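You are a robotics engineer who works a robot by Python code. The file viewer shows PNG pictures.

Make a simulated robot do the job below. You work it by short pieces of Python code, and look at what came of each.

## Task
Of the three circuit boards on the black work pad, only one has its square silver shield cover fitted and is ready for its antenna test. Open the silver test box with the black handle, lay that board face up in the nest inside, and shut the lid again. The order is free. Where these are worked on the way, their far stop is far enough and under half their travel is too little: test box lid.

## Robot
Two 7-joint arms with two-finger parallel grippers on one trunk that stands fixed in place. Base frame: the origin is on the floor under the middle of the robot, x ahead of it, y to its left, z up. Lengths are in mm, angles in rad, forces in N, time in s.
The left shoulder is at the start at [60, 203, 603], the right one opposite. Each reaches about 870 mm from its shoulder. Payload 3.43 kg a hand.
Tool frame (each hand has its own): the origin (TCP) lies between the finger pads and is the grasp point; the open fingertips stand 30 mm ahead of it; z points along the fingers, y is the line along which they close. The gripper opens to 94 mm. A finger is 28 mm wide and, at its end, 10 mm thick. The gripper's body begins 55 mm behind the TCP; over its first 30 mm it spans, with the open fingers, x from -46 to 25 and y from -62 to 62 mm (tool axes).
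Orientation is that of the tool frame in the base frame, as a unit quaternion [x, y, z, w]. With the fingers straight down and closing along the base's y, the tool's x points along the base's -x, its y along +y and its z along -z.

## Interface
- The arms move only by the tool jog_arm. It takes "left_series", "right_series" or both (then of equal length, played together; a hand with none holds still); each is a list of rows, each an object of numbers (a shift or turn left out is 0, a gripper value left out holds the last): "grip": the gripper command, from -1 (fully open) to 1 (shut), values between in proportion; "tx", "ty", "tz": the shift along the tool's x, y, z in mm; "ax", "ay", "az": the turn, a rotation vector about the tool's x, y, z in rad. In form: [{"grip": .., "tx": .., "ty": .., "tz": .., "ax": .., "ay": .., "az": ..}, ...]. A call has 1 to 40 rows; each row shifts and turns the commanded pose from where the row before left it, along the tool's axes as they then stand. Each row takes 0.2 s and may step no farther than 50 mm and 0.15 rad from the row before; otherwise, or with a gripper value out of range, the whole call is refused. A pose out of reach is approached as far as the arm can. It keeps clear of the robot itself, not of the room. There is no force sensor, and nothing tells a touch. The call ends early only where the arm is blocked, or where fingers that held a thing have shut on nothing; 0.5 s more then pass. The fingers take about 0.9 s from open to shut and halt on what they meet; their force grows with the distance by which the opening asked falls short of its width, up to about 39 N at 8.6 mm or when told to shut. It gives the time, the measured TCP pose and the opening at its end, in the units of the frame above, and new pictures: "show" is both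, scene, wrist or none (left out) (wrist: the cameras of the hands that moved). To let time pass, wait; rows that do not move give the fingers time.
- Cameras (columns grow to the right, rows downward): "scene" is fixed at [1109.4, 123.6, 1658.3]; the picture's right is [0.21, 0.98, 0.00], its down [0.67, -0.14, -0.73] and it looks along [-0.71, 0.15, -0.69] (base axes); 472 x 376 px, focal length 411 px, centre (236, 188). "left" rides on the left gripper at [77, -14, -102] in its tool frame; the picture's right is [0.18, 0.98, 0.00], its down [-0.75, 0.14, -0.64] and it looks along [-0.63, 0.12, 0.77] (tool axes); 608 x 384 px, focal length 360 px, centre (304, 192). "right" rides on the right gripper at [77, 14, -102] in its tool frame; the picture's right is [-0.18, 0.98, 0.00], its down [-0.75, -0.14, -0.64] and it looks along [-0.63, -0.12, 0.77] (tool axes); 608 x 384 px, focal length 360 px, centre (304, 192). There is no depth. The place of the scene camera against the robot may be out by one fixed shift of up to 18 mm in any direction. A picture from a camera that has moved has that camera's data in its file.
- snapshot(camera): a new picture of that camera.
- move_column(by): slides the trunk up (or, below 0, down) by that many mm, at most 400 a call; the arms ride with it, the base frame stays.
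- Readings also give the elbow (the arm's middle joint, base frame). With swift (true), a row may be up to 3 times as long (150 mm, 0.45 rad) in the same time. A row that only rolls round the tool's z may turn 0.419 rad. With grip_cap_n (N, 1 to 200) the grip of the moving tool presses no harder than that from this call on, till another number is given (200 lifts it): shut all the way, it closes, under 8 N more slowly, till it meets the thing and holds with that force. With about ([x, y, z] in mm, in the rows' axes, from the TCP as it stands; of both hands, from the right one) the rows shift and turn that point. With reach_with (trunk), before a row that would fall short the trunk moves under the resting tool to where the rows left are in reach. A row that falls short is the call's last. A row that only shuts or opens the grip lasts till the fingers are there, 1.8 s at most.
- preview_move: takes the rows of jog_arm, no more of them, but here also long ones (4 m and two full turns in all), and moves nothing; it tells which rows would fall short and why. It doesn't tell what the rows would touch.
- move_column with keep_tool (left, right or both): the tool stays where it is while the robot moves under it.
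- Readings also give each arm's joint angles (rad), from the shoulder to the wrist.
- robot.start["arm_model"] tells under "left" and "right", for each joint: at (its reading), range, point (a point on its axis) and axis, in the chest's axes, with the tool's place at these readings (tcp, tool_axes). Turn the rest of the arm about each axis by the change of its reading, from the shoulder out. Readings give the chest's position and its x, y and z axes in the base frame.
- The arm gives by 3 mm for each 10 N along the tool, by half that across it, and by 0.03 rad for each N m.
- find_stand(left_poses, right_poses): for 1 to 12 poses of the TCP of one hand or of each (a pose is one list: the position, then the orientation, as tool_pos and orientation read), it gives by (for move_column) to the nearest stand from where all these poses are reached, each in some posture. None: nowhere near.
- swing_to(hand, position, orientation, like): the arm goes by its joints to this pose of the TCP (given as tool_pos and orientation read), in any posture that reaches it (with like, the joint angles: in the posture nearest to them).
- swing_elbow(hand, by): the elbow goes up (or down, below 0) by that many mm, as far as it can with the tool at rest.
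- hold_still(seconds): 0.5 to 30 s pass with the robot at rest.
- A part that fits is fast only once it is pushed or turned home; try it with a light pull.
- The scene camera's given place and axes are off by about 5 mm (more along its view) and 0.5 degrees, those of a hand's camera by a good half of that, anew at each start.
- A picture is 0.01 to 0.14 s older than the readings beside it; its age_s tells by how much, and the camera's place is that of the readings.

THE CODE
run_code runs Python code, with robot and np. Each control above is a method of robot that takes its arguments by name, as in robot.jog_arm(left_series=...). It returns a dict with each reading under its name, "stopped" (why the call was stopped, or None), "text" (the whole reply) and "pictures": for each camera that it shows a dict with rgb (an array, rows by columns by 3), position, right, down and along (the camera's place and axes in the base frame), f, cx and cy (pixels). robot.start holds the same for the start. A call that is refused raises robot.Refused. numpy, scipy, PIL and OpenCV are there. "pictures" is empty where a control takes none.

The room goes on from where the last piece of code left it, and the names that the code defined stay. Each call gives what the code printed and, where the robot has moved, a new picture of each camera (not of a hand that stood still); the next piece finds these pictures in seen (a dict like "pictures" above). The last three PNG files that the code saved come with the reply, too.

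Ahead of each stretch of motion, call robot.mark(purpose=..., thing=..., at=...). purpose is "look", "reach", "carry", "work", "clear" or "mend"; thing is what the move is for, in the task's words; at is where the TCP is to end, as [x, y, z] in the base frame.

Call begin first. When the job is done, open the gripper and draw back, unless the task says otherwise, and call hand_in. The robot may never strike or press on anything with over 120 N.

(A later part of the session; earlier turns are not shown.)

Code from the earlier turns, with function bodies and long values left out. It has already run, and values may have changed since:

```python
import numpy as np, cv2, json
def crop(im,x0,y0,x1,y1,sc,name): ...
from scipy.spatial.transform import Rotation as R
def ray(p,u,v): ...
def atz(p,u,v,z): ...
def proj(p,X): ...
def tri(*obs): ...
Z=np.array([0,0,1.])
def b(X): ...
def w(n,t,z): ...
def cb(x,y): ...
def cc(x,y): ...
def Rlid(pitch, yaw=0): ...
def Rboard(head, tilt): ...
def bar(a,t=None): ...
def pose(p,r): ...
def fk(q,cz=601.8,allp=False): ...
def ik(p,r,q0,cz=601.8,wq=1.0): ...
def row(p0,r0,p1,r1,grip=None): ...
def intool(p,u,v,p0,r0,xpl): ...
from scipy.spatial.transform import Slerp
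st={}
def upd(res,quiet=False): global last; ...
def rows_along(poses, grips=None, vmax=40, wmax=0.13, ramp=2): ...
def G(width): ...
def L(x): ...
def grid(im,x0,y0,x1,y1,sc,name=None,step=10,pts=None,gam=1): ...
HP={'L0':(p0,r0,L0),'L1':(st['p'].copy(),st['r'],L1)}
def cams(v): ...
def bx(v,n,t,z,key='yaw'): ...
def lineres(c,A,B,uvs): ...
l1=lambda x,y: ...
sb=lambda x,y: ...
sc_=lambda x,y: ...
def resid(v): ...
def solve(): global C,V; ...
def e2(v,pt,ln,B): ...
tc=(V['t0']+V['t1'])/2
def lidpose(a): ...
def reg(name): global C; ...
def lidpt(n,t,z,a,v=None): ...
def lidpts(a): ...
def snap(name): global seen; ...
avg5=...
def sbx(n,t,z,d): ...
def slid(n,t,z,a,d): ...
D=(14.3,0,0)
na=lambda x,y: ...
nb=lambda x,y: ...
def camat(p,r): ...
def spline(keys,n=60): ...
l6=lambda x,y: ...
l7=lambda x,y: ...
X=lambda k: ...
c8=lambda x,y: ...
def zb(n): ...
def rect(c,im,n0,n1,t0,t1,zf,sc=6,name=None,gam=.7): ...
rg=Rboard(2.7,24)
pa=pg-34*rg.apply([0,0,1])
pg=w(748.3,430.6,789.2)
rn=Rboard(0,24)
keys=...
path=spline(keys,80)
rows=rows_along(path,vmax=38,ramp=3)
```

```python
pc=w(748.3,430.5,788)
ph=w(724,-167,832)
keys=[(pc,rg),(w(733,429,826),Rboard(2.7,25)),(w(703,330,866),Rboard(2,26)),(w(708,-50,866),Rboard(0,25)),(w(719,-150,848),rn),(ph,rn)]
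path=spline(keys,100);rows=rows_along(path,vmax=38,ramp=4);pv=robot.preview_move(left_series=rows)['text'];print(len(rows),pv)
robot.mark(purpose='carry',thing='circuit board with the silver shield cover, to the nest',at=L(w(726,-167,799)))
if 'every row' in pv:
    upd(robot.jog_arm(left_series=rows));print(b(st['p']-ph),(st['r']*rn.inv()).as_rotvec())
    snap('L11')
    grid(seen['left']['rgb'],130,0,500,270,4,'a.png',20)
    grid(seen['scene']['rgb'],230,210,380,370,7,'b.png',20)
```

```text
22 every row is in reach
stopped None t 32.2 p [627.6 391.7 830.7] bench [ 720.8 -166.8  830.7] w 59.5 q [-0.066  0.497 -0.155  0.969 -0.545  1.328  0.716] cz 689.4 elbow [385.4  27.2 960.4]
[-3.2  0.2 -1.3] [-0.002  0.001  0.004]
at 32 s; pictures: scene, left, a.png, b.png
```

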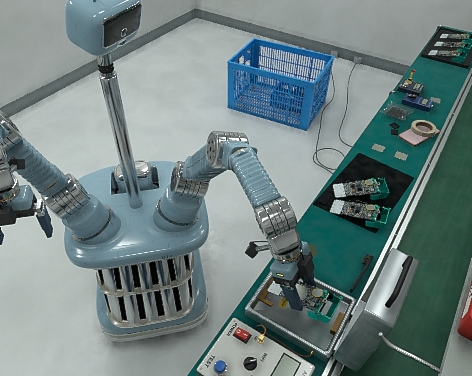

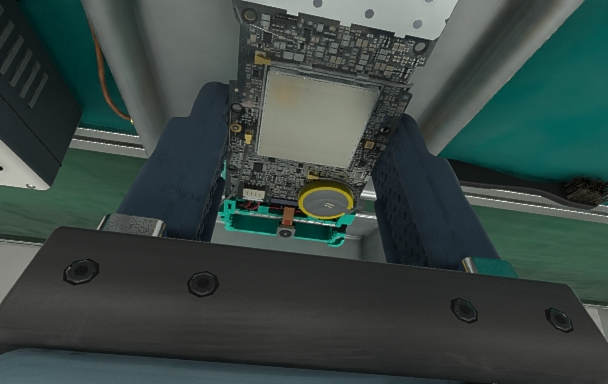

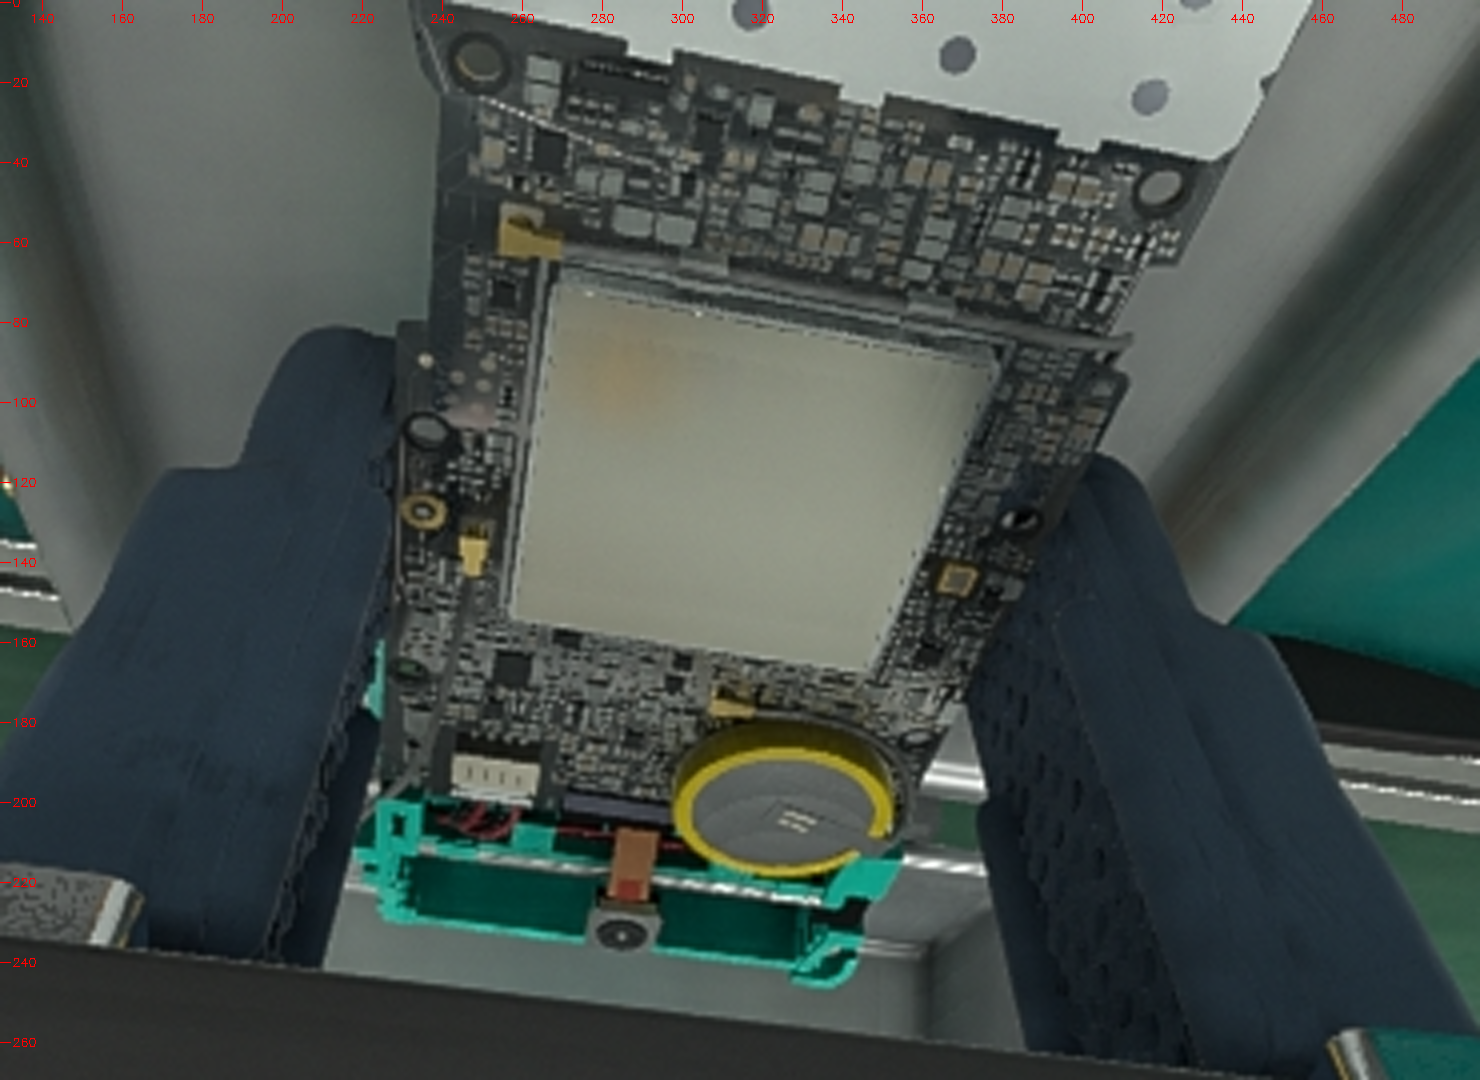

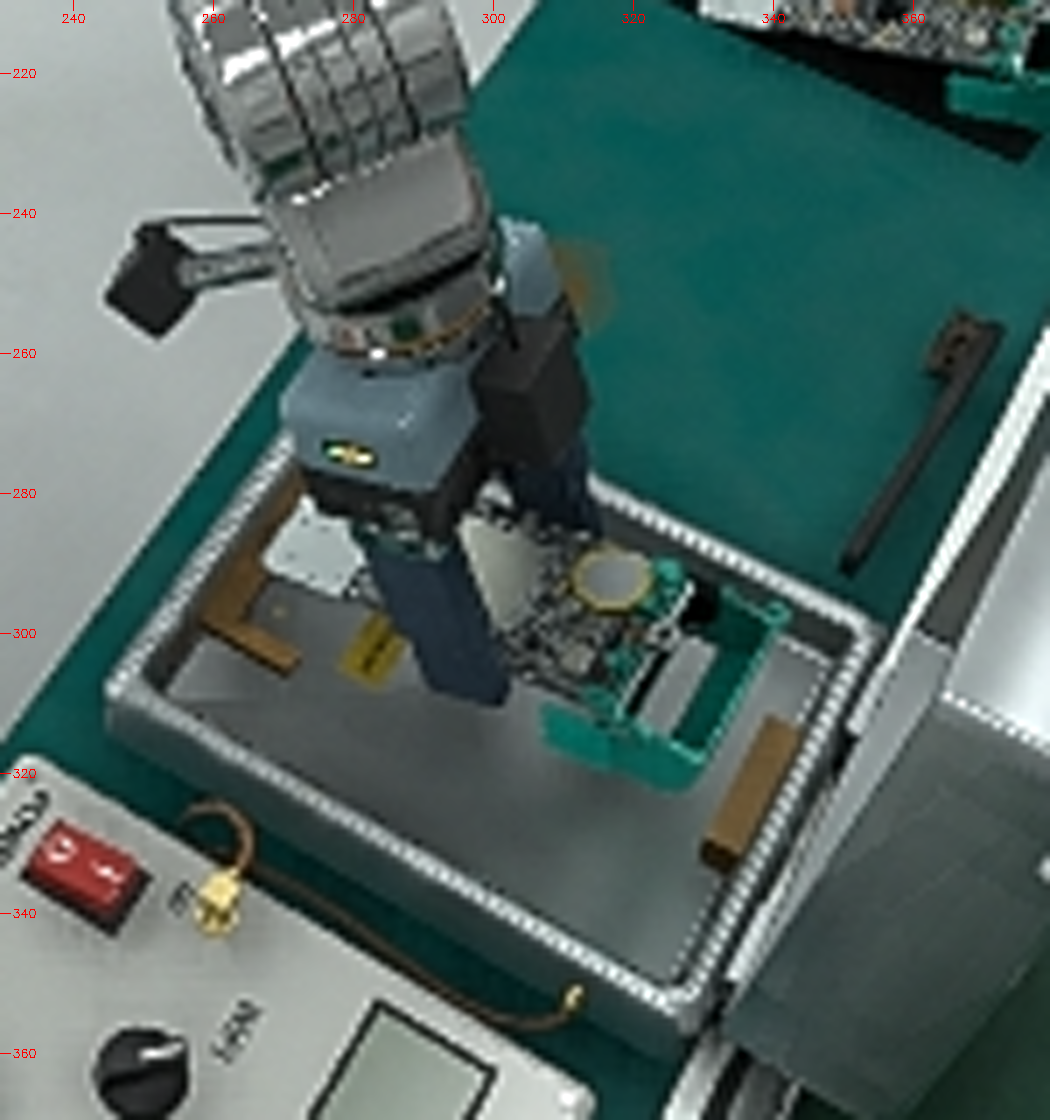

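```python
def avgs(n=6): return np.mean([robot.snapshot(camera='scene')['pictures']['scene']['rgb'].astype(float) for i in range(n)],0).astype(np.uint8)
a11=avgs()
def est(name):
    p,r,c=HP[name];return b(p),b(c['position']-r.apply([77.3,-14.3,-101.7]))
for k in('L8','L9','L10','L11'):print(k,est(k))
print('fk',b(fk([1.035,0.48,-0.667,0.698,0.559,1.358,-0.681],690.8)[0]),b(fk(st['q'],st['cz'])[0]))
rect(C['S'],a11,630,840,-230,-110,lambda n:zb(n+24)+44,6,'a.png')
rect(C['S'],avg5,630,840,-230,-110,lambda n:np.where(n<750,769,776),6,'b.png')
```

```text
L8 (array([735.2, 427.9, 822. ]), array([735.5, 428.5, 821.2]))
L9 (array([748.1, 427.5, 788.2]), array([749.5, 429.8, 788.4]))
L10 (array([748. , 432.2, 786.8]), array([748.4, 431. , 787.9]))
L11 (array([ 720.8, -166.8,  830.7]), array([ 722.4, -167.1,  831.6]))
fk [745.9 432.4 790.2] [ 719.4 -164.1  833.7]
at 32 s; pictures: a.png, b.png
```

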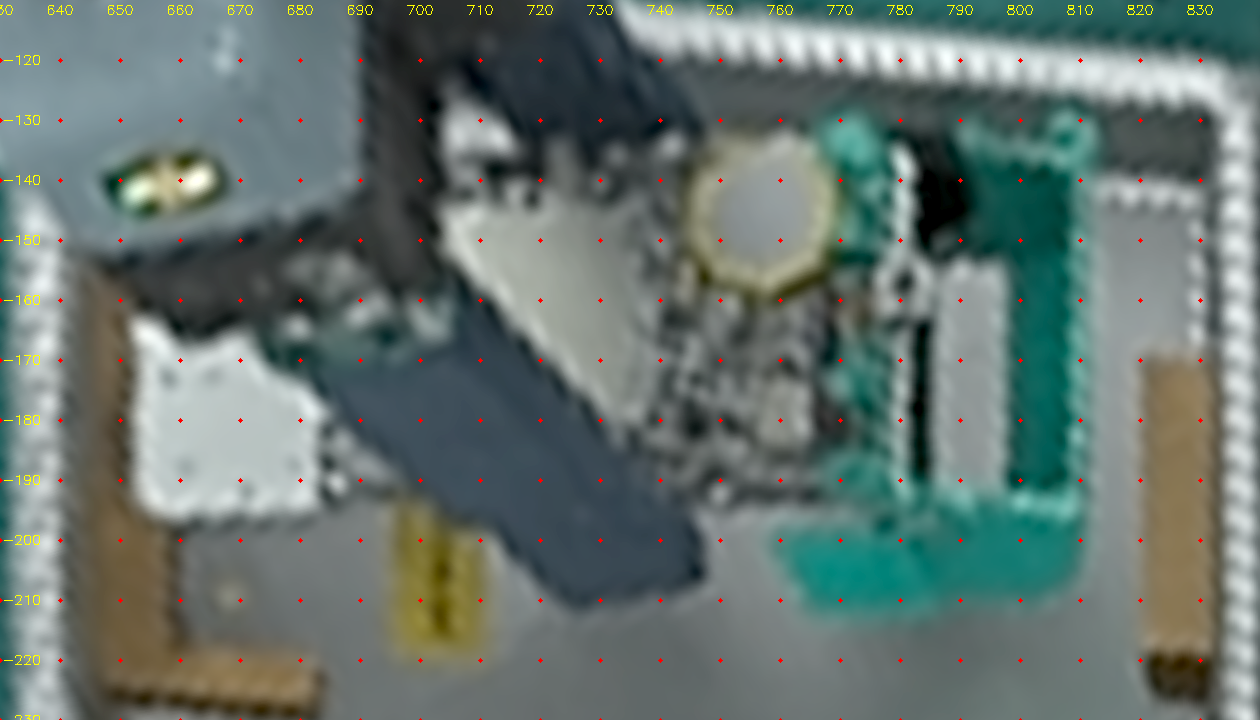

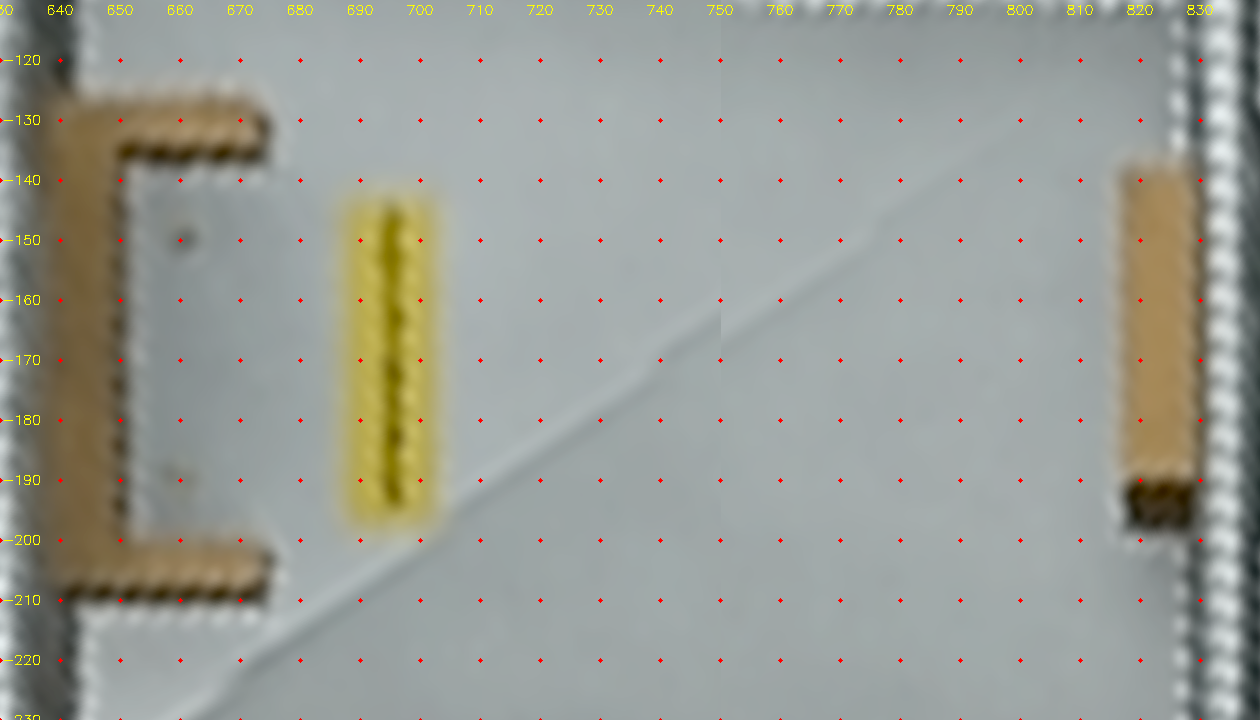

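```python
pc=w(722.4,-167,831.6)
pp=[(pc,rn),(pc+w(3,-.3,-12),rn),(pc+w(3,-.3,-32),rn)]
upd(robot.jog_arm(left_series=rows_along(pp,vmax=9,ramp=2)))
snap('L12');print(est('L12'))
a12=avgs()
rect(C['S'],a12,630,840,-230,-110,lambda n:zb(n+21)+12,6,'a.png')
grid(a12,235,250,365,370,9,'b.png',20)
def flow(a,bb,pts,win=21):
    pts=np.float32(pts);nx,_,_=cv2.calcOpticalFlowPyrLK(cv2.cvtColor(a,cv2.COLOR_RGB2GRAY),cv2.cvtColor(bb,cv2.COLOR_RGB2GRAY),pts,None,winSize=(win,win),maxLevel=1);return (nx-pts).round(1).tolist()
BP=[(369,14),(262,58),(254,193),(326,203),(285,233)]
print(flow(HP['L10'][2]['rgb'],HP['L11'][2]['rgb'],BP),flow(HP['L11'][2]['rgb'],HP['L12'][2]['rgb'],BP))
```

```text
stopped None t 33.8 p [630.6 395.5 799.3] bench [ 725.6 -166.2  799.3] w 59.5 q [-0.049  0.496 -0.164  1.065 -0.548  1.234  0.742] cz 689.4 elbow [389.8  30.1 959.2]
(array([ 725.6, -166.2,  799.3]), array([ 727.7, -166.3,  799.6]))
[[-0.0, -0.30000001192092896], [-0.10000000149011612, -0.20000000298023224], [0.0, -0.20000000298023224], [0.5, -0.20000000298023224], [0.20000000298023224, -0.30000001192092896]] [[0.0, 0.10000000149011612], [-0.10000000149011612, 0.10000000149011612], [0.10000000149011612, -0.10000000149011612], [0.10000000149011612, -0.10000000149011612], [0.10000000149011612, -0.20000000298023224]]
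at 34 s; pictures: scene, left, a.png, b.png
```

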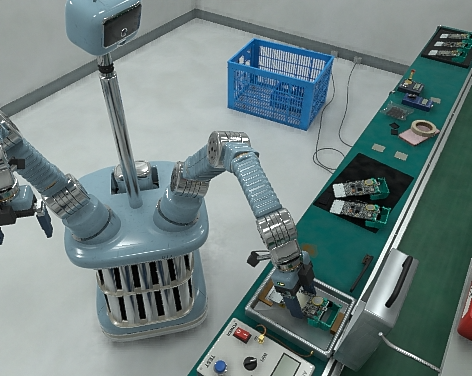

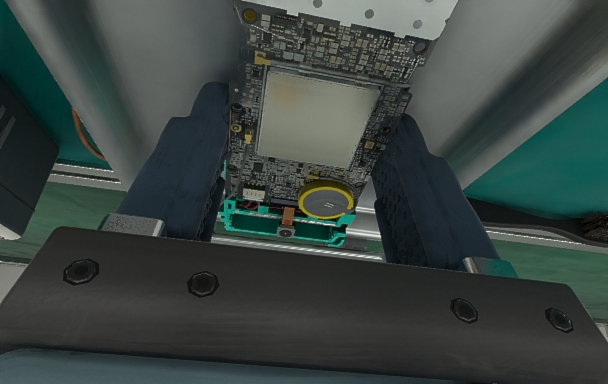

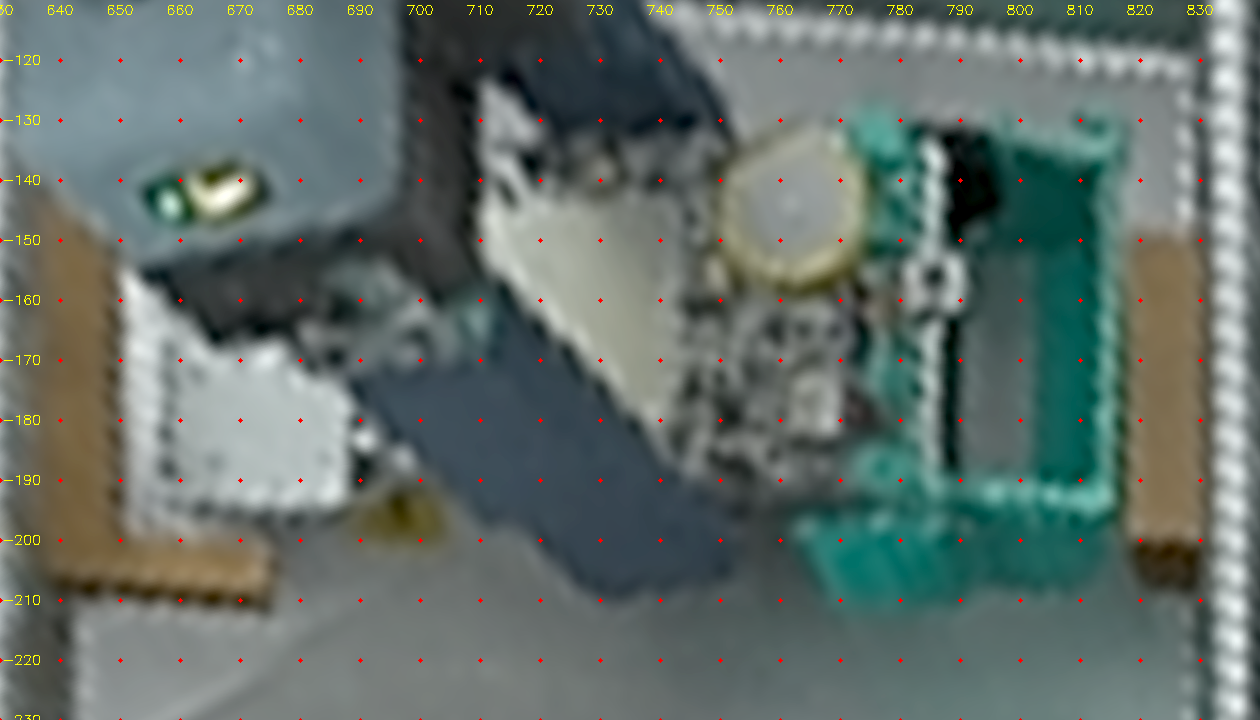

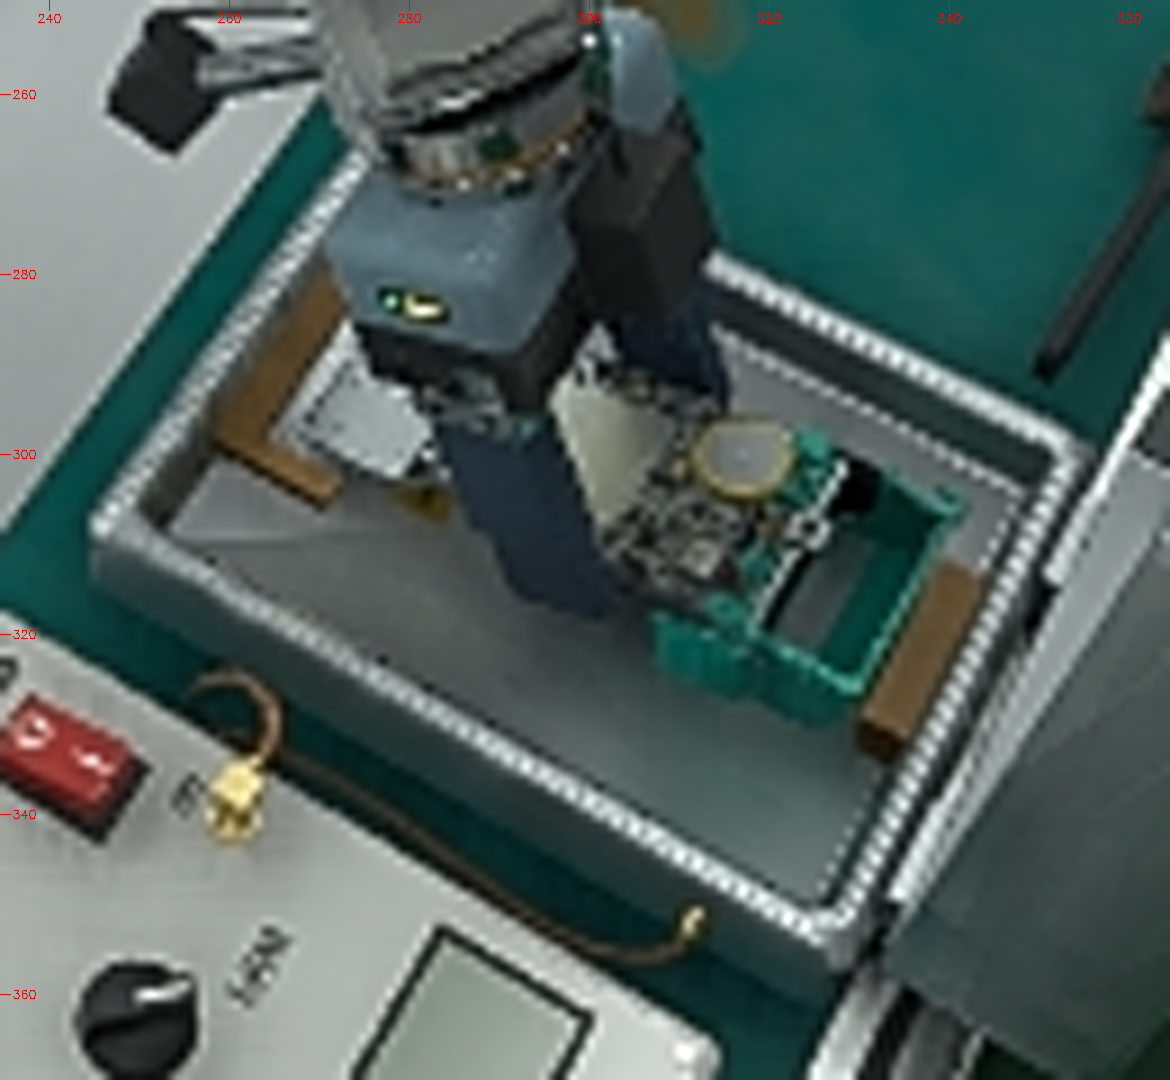

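```python
pc=w(727,-166.3,799.6);pd=pc+w(-2,-.8,-1.4)
upd(robot.jog_arm(left_series=[row(pc,rn,pd,rn)]))
pu=pd+w(-27,0,66)
robot.mark(purpose='clear',thing='circuit board in the nest',at=L(pu))
upd(robot.jog_arm(left_series=[{'grip':G(78)}]+rows_along([(pd,rn),(pu,rn)],vmax=28)))
snap('L13');print(est('L13'))
a13=avgs()
rect(C['L13'],seen['left']['rgb'],630,840,-230,-110,lambda n:zb(n+21)+11,6,'a.png')
grid(a13,235,250,365,370,9,'b.png',20)
rect(C['S'],a13,630,840,-230,-110,lambda n:zb(n+21)+11,6,'c.png')
```

```text
stopped None t 34.3 p [629.7 392.8 799. ] bench [ 723.  -167.5  799. ] w 59.5 q [-0.054  0.49  -0.164  1.077 -0.552  1.229  0.75 ] cz 689.4 elbow [387.3  29.1 962.7]
stopped None t 36.2 p [609.8 374.7 865. ] bench [ 696.1 -166.2  865. ] w 78.5 q [-0.126  0.456 -0.157  0.955 -0.559  1.407  0.728] cz 689.4 elbow [376.   32.4 971.9]
(array([ 696.1, -166.2,  865. ]), array([ 698.3, -165.8,  866.4]))
at 36 s; pictures: scene, left, a.png, b.png, c.png
```

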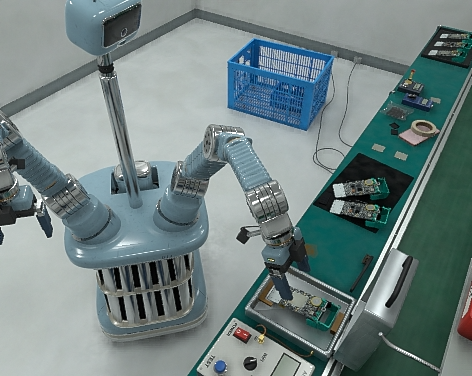

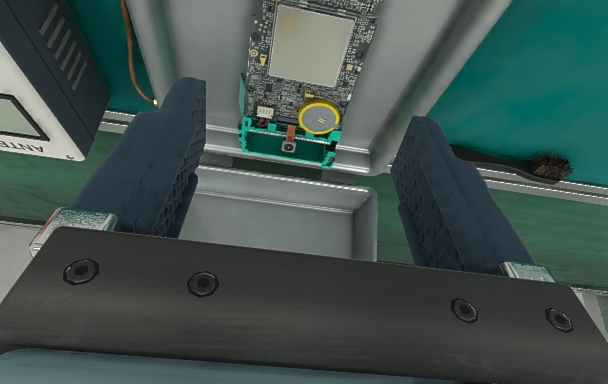

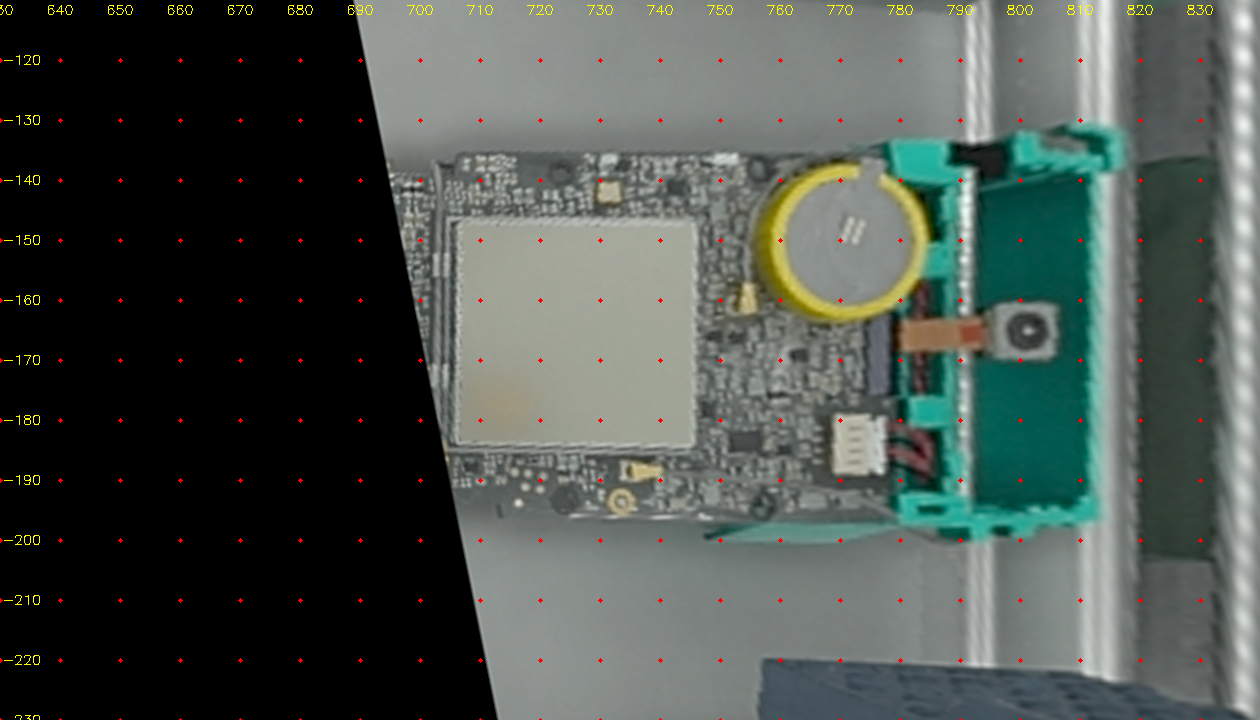

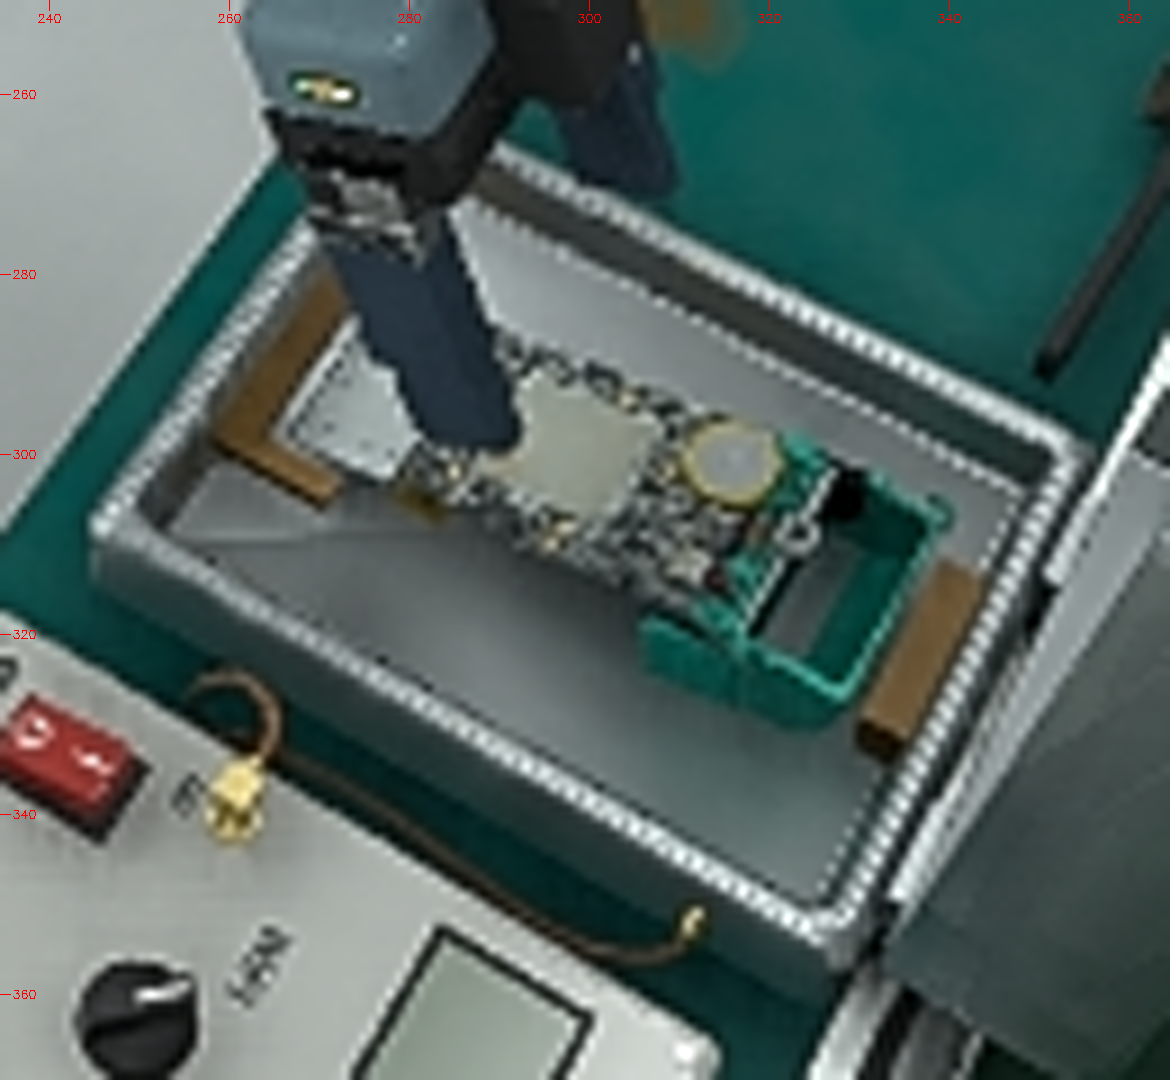

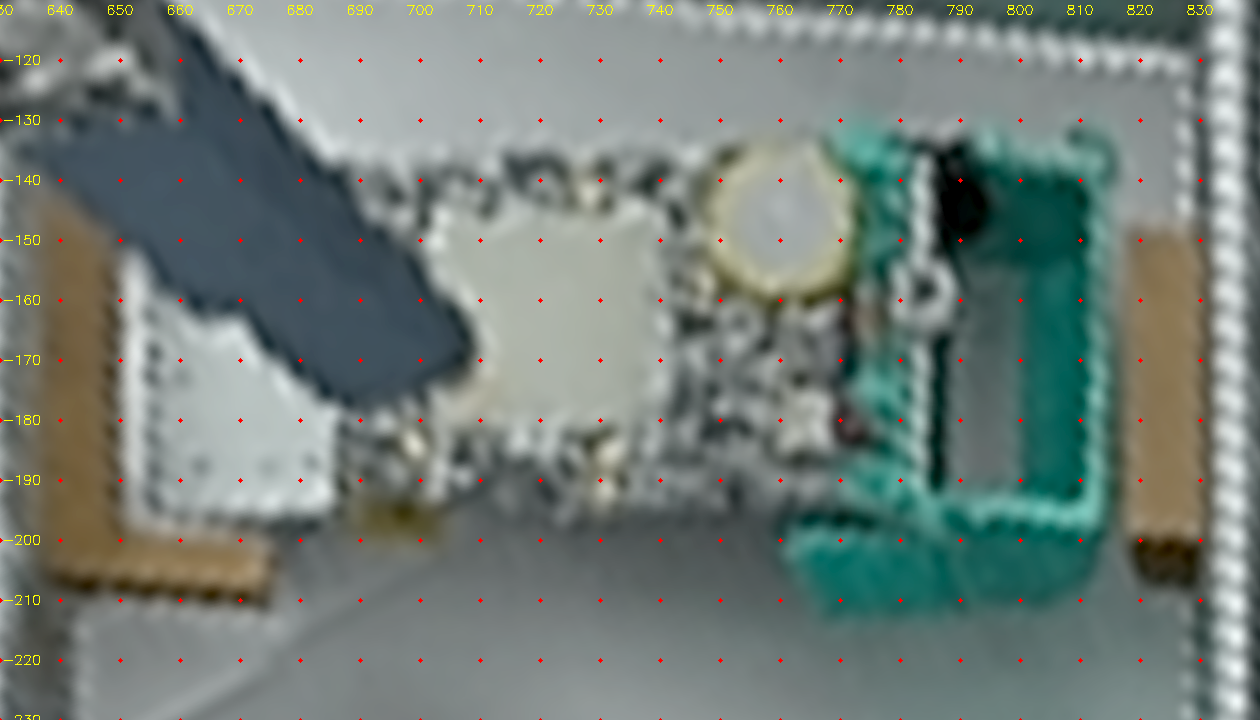

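```python
HG=np.array([V['gn']+14.3,V['zs']]);HB=np.array([V['hn']+14.3,V['hz']]);TH=-152
def closepose(a):
    r=Rlid(np.interp(a,[0,35,95],[30,30,6]),np.interp(a,[40,95],[0,16]));return bar(a)-np.interp(a,[0,95],[13,16])*r.apply([0,0,1]),r
pe,re=closepose(95);ze=re.apply([0,0,1])
pc=w(697.5,-166,865.8)
rmid=Slerp([0,1],R.concatenate([rn,re]))
keys=[(pc,rn),(w(715,-140,975),rmid(.58)),(pe-85*ze-4*Z,rmid(.96)),(pe-45*ze,re)]
path=spline(keys,70);q=st['q']
for i,(p,r) in enumerate(path):
    q,e,er=ik(p,r,q,st['cz'])
    if i%6==0 or i==69: print(i,b(p),q.round(2),round(e,1))
gr=np.interp(np.arange(70),[0,45],[G(78),G(27)])
rows=rows_along(path,gr,vmax=32,ramp=3);pv=robot.preview_move(left_series=rows+[row(*path[-1],pe,re)])['text'];print(len(rows),pv)
if 'every row' in pv:
    robot.mark(purpose='reach',thing='black handle of the test box lid',at=L(pe))
    upd(robot.jog_arm(left_series=rows));print(b(st['p']-path[-1][0]),(st['r']*re.inv()).as_rotvec())
    snap('L14');print(est('L14'))
    pts=[slid(V['hn'],t,V['hz'],95,D) for t in np.linspace(tc-50.5,tc+50.5,6)]+[slid(V['n0'],t,V['hz'],95,D) for t in(tc-50.5,tc+50.5)]
    grid(seen['left']['rgb'],100,0,450,270,4,'a.png',20,pts=proj(C['L14'],pts)-.5)
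    grid(avgs(),230,190,430,376,6,'b.png',20,pts=proj(C['S'],pts)-.5)
```

```text
0 [ 697.5 -166.   865.8] [-0.12  0.47 -0.16  0.94 -0.56  1.41  0.72] 0.0
6 [ 698.4 -160.   891.5] [-0.18  0.43 -0.17  0.97 -0.71  1.39  0.6 ] 0.0
12 [ 700.9 -154.3  915.6] [-0.24  0.39 -0.18  1.03 -0.85  1.34  0.48] 0.0
18 [ 704.7 -149.   937.8] [-0.27  0.34 -0.19  1.11 -0.99  1.26  0.37] 0.0
24 [ 709.5 -144.2  957.9] [-0.3   0.29 -0.19  1.2  -1.13  1.17  0.27] 0.0
30 [ 715.2 -139.9  975.5] [-0.31  0.23 -0.2   1.29 -1.26  1.06  0.17] 0.0
36 [ 725.7 -135.6  992.8] [-0.3   0.19 -0.21  1.34 -1.36  0.94  0.07] 0.0
42 [ 743.  -131.2 1010.3] [-0.26  0.18 -0.22  1.34 -1.42  0.8  -0.06] 0.0
48 [ 764.4 -127.3 1025.2] [-0.21  0.18 -0.24  1.3  -1.42  0.65 -0.2 ] 0.0
54 [ 787.  -124.8 1035.1] [-0.15  0.21 -0.24  1.23 -1.37  0.52 -0.35] 0.0
60 [ 808.2 -124.5 1037.7] [-0.08  0.25 -0.23  1.16 -1.29  0.42 -0.49] 0.0
66 [ 830.1 -130.7 1037.7] [-0.    0.32 -0.19  1.06 -1.19  0.38 -0.63] 0.0
69 [ 841.5 -135.2 1037.7] [ 0.04  0.36 -0.15  0.99 -1.13  0.37 -0.72] 0.0
19 every row is in reach
stopped None t 40.9 p [ 691.4  498.4 1038. ] bench [ 841.3 -136.5 1038. ] w 28.0 q [ 0.017  0.36  -0.178  0.997 -1.127  0.368 -0.707] cz 689.4 elbow [374.5  72.7 978.4]
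[-0.2 -1.3  0.3] [ 0.    -0.001  0.001]
(array([ 841.3, -136.5, 1038. ]), array([ 842.1, -137.1, 1037.2]))
at 41 s; pictures: scene, left, a.png, b.png
```

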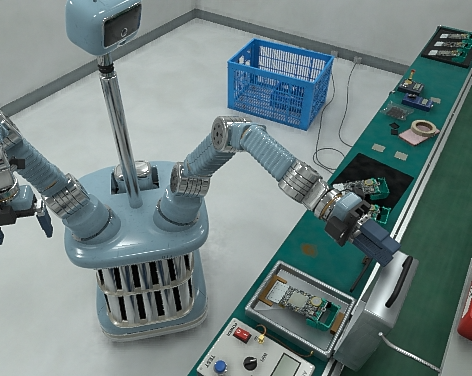

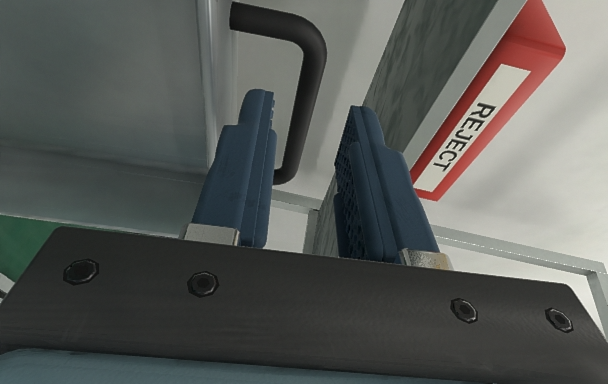

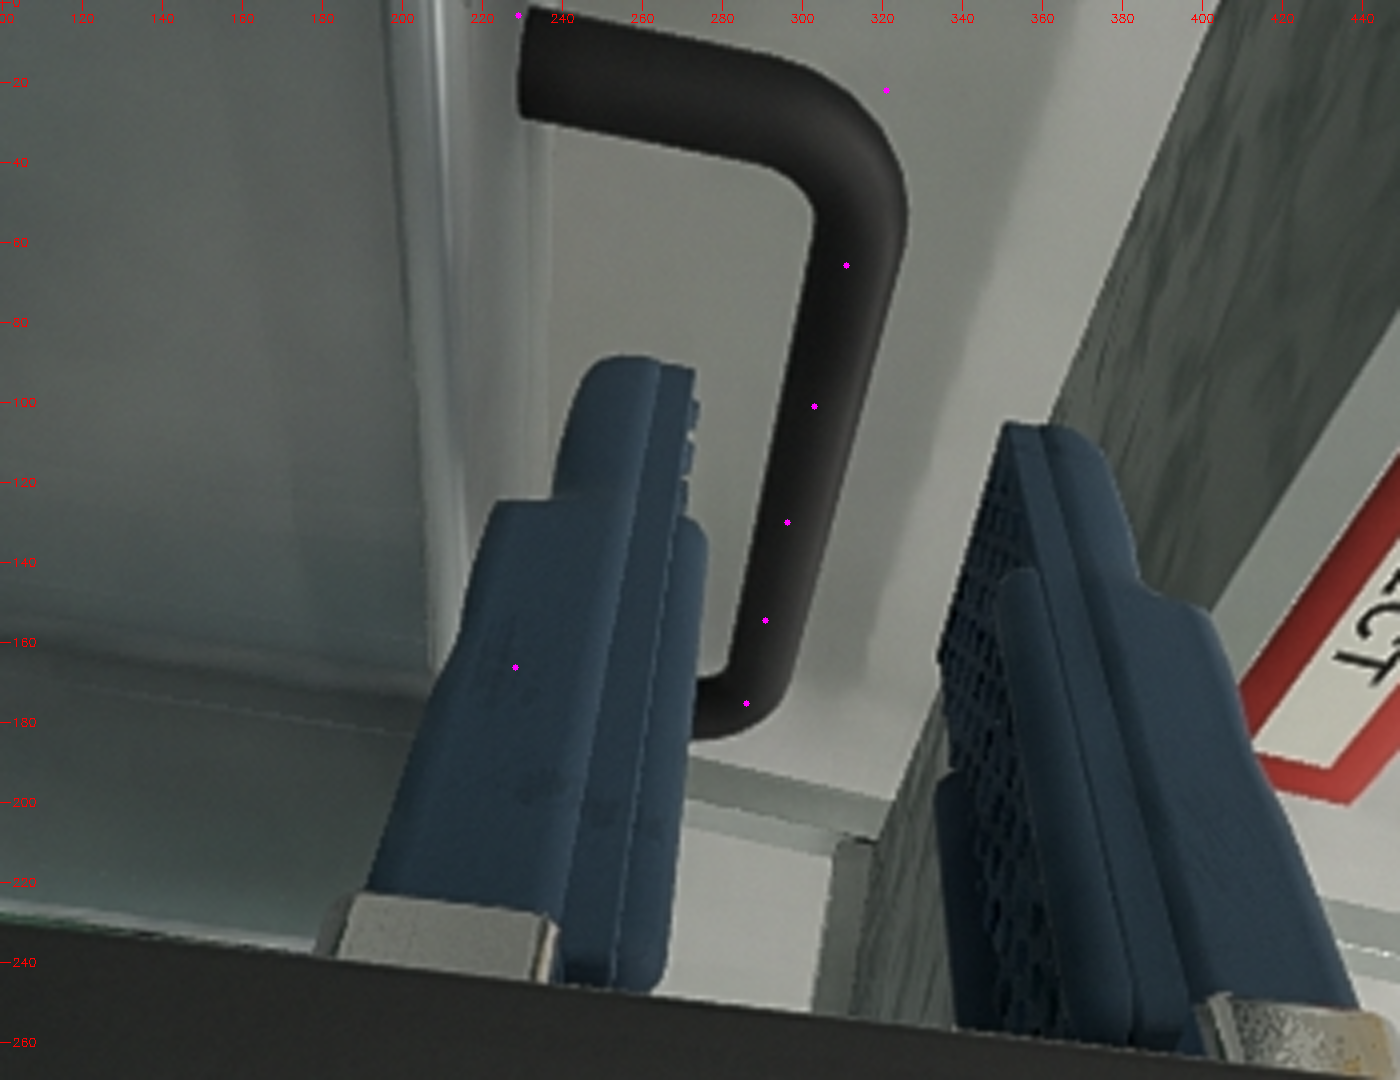

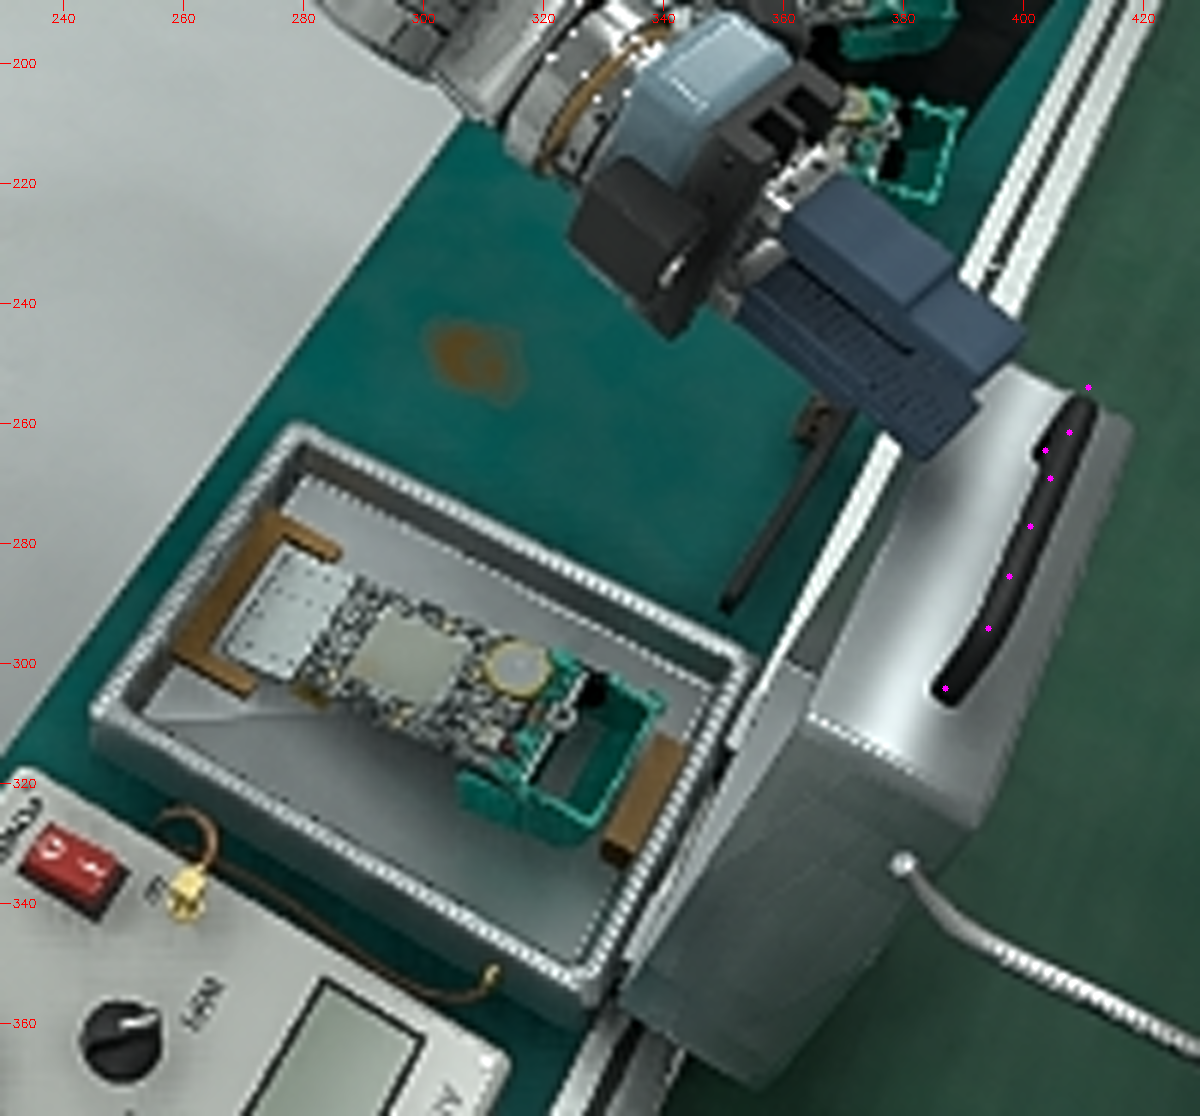

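```python
rows=rows_along([path[-1],(pe,re)],vmax=18,ramp=1)+[{'grip':1}]
upd(robot.jog_arm(left_series=rows,grip_cap_n=15));print(b(st['p']-pe),(st['r']*re.inv()).as_rotvec())
snap('L15');print(est('L15'))
grid(seen['left']['rgb'],100,0,450,270,3,'a.png',20,pts=proj(C['L15'],pts)-.5)
rows=rows_along([closepose(a) for a in np.linspace(95,6,60)],vmax=24,ramp=3);print(len(rows),robot.preview_move(left_series=rows)['text'])
```

```text
stopped None t 43.4 p [ 729.   521.2 1032.5] bench [ 884.  -146.9 1032.5] w 9.7 q [ 0.161  0.55  -0.003  0.667 -0.92   0.44  -1.007] cz 689.4 elbow [424.3  43.1 935.2]
[-0.5  0.7 -0.6] [ 0.006  0.004 -0.001]
(array([ 884. , -146.9, 1032.5]), array([ 884.5, -147.9, 1030.7]))
20 every row is in reach
at 43 s; pictures: scene, left, a.png
```

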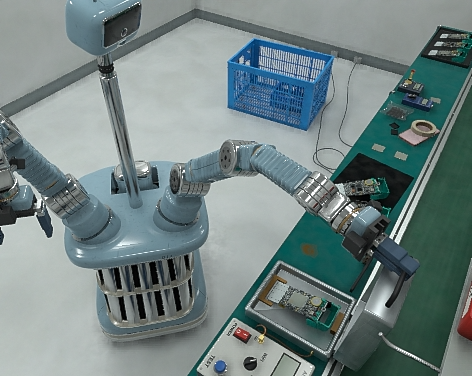

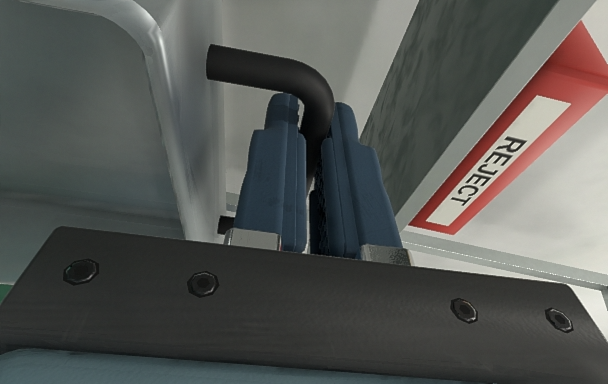

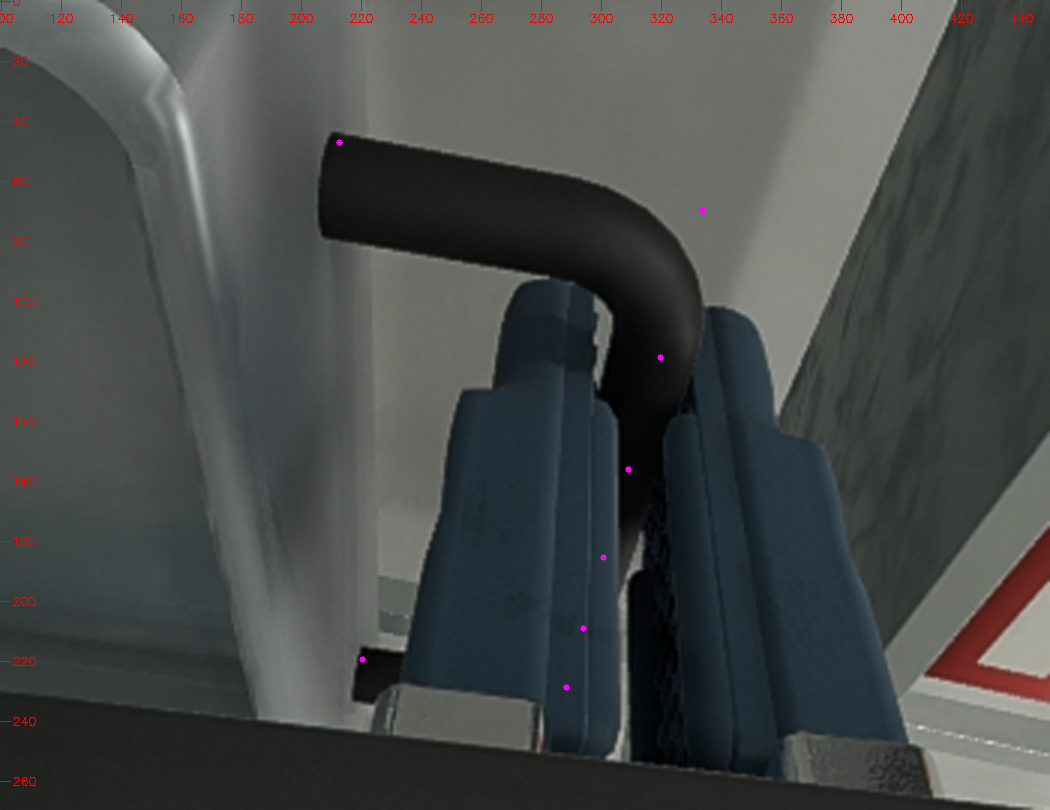

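```python
robot.mark(purpose='work',thing='test box lid (shut it by the black handle)',at=L(closepose(0)[0]))
rows=rows_along([closepose(a) for a in np.linspace(95,45,40)],vmax=22,ramp=2)
upd(robot.jog_arm(left_series=rows));p,r=closepose(45);print(b(st['p']-p),(st['r']*r.inv()).as_rotvec())
def show(nm,a):
    snap(nm);print(est(nm))
    pts=[slid(V['hn'],t,V['hz'],a,D) for t in np.linspace(tc-50.5,tc+50.5,6)]+[slid(V['n0'],t,V['hz'],a,D) for t in(tc-50.5,tc+50.5)]+[slid(n,t,837,a,D) for n in(695.6,764.6) for t in(-108.7,-229)]+[sbx(V['n0']+2,V['t0']+2,781,D)]
    grid(seen['left']['rgb'],100,0,450,270,3,'a.png',20,pts=proj(C[nm],pts)-.5)
    im=avgs();grid(im,220,190,420,376,6,'b.png',20,pts=proj(C['S'],pts)-.5);return im
a16=show('L16',45);print(flow(avg5,a16,[(247,308),(311,352),(264,300)],9))
```

```text
stopped None t 46.4 p [583.8 369.5 990.5] bench [ 674.1 -151.5  990.5] w 9.7 q [-0.375  0.141 -0.15   1.403 -1.314  1.086 -0.382] cz 691.0 elbow [ 306.   105.7 1015.4]
[-1.3  0.1  0.3] [ 0.005 -0.002  0.002]
(array([ 674.1, -151.5,  990.5]), array([ 673. , -150.9,  989.9]))
[[-0.0, 0.20000000298023224], [0.4000000059604645, 0.10000000149011612], [-0.699999988079071, -0.10000000149011612]]
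at 46 s; pictures: scene, left, a.png, b.png
```

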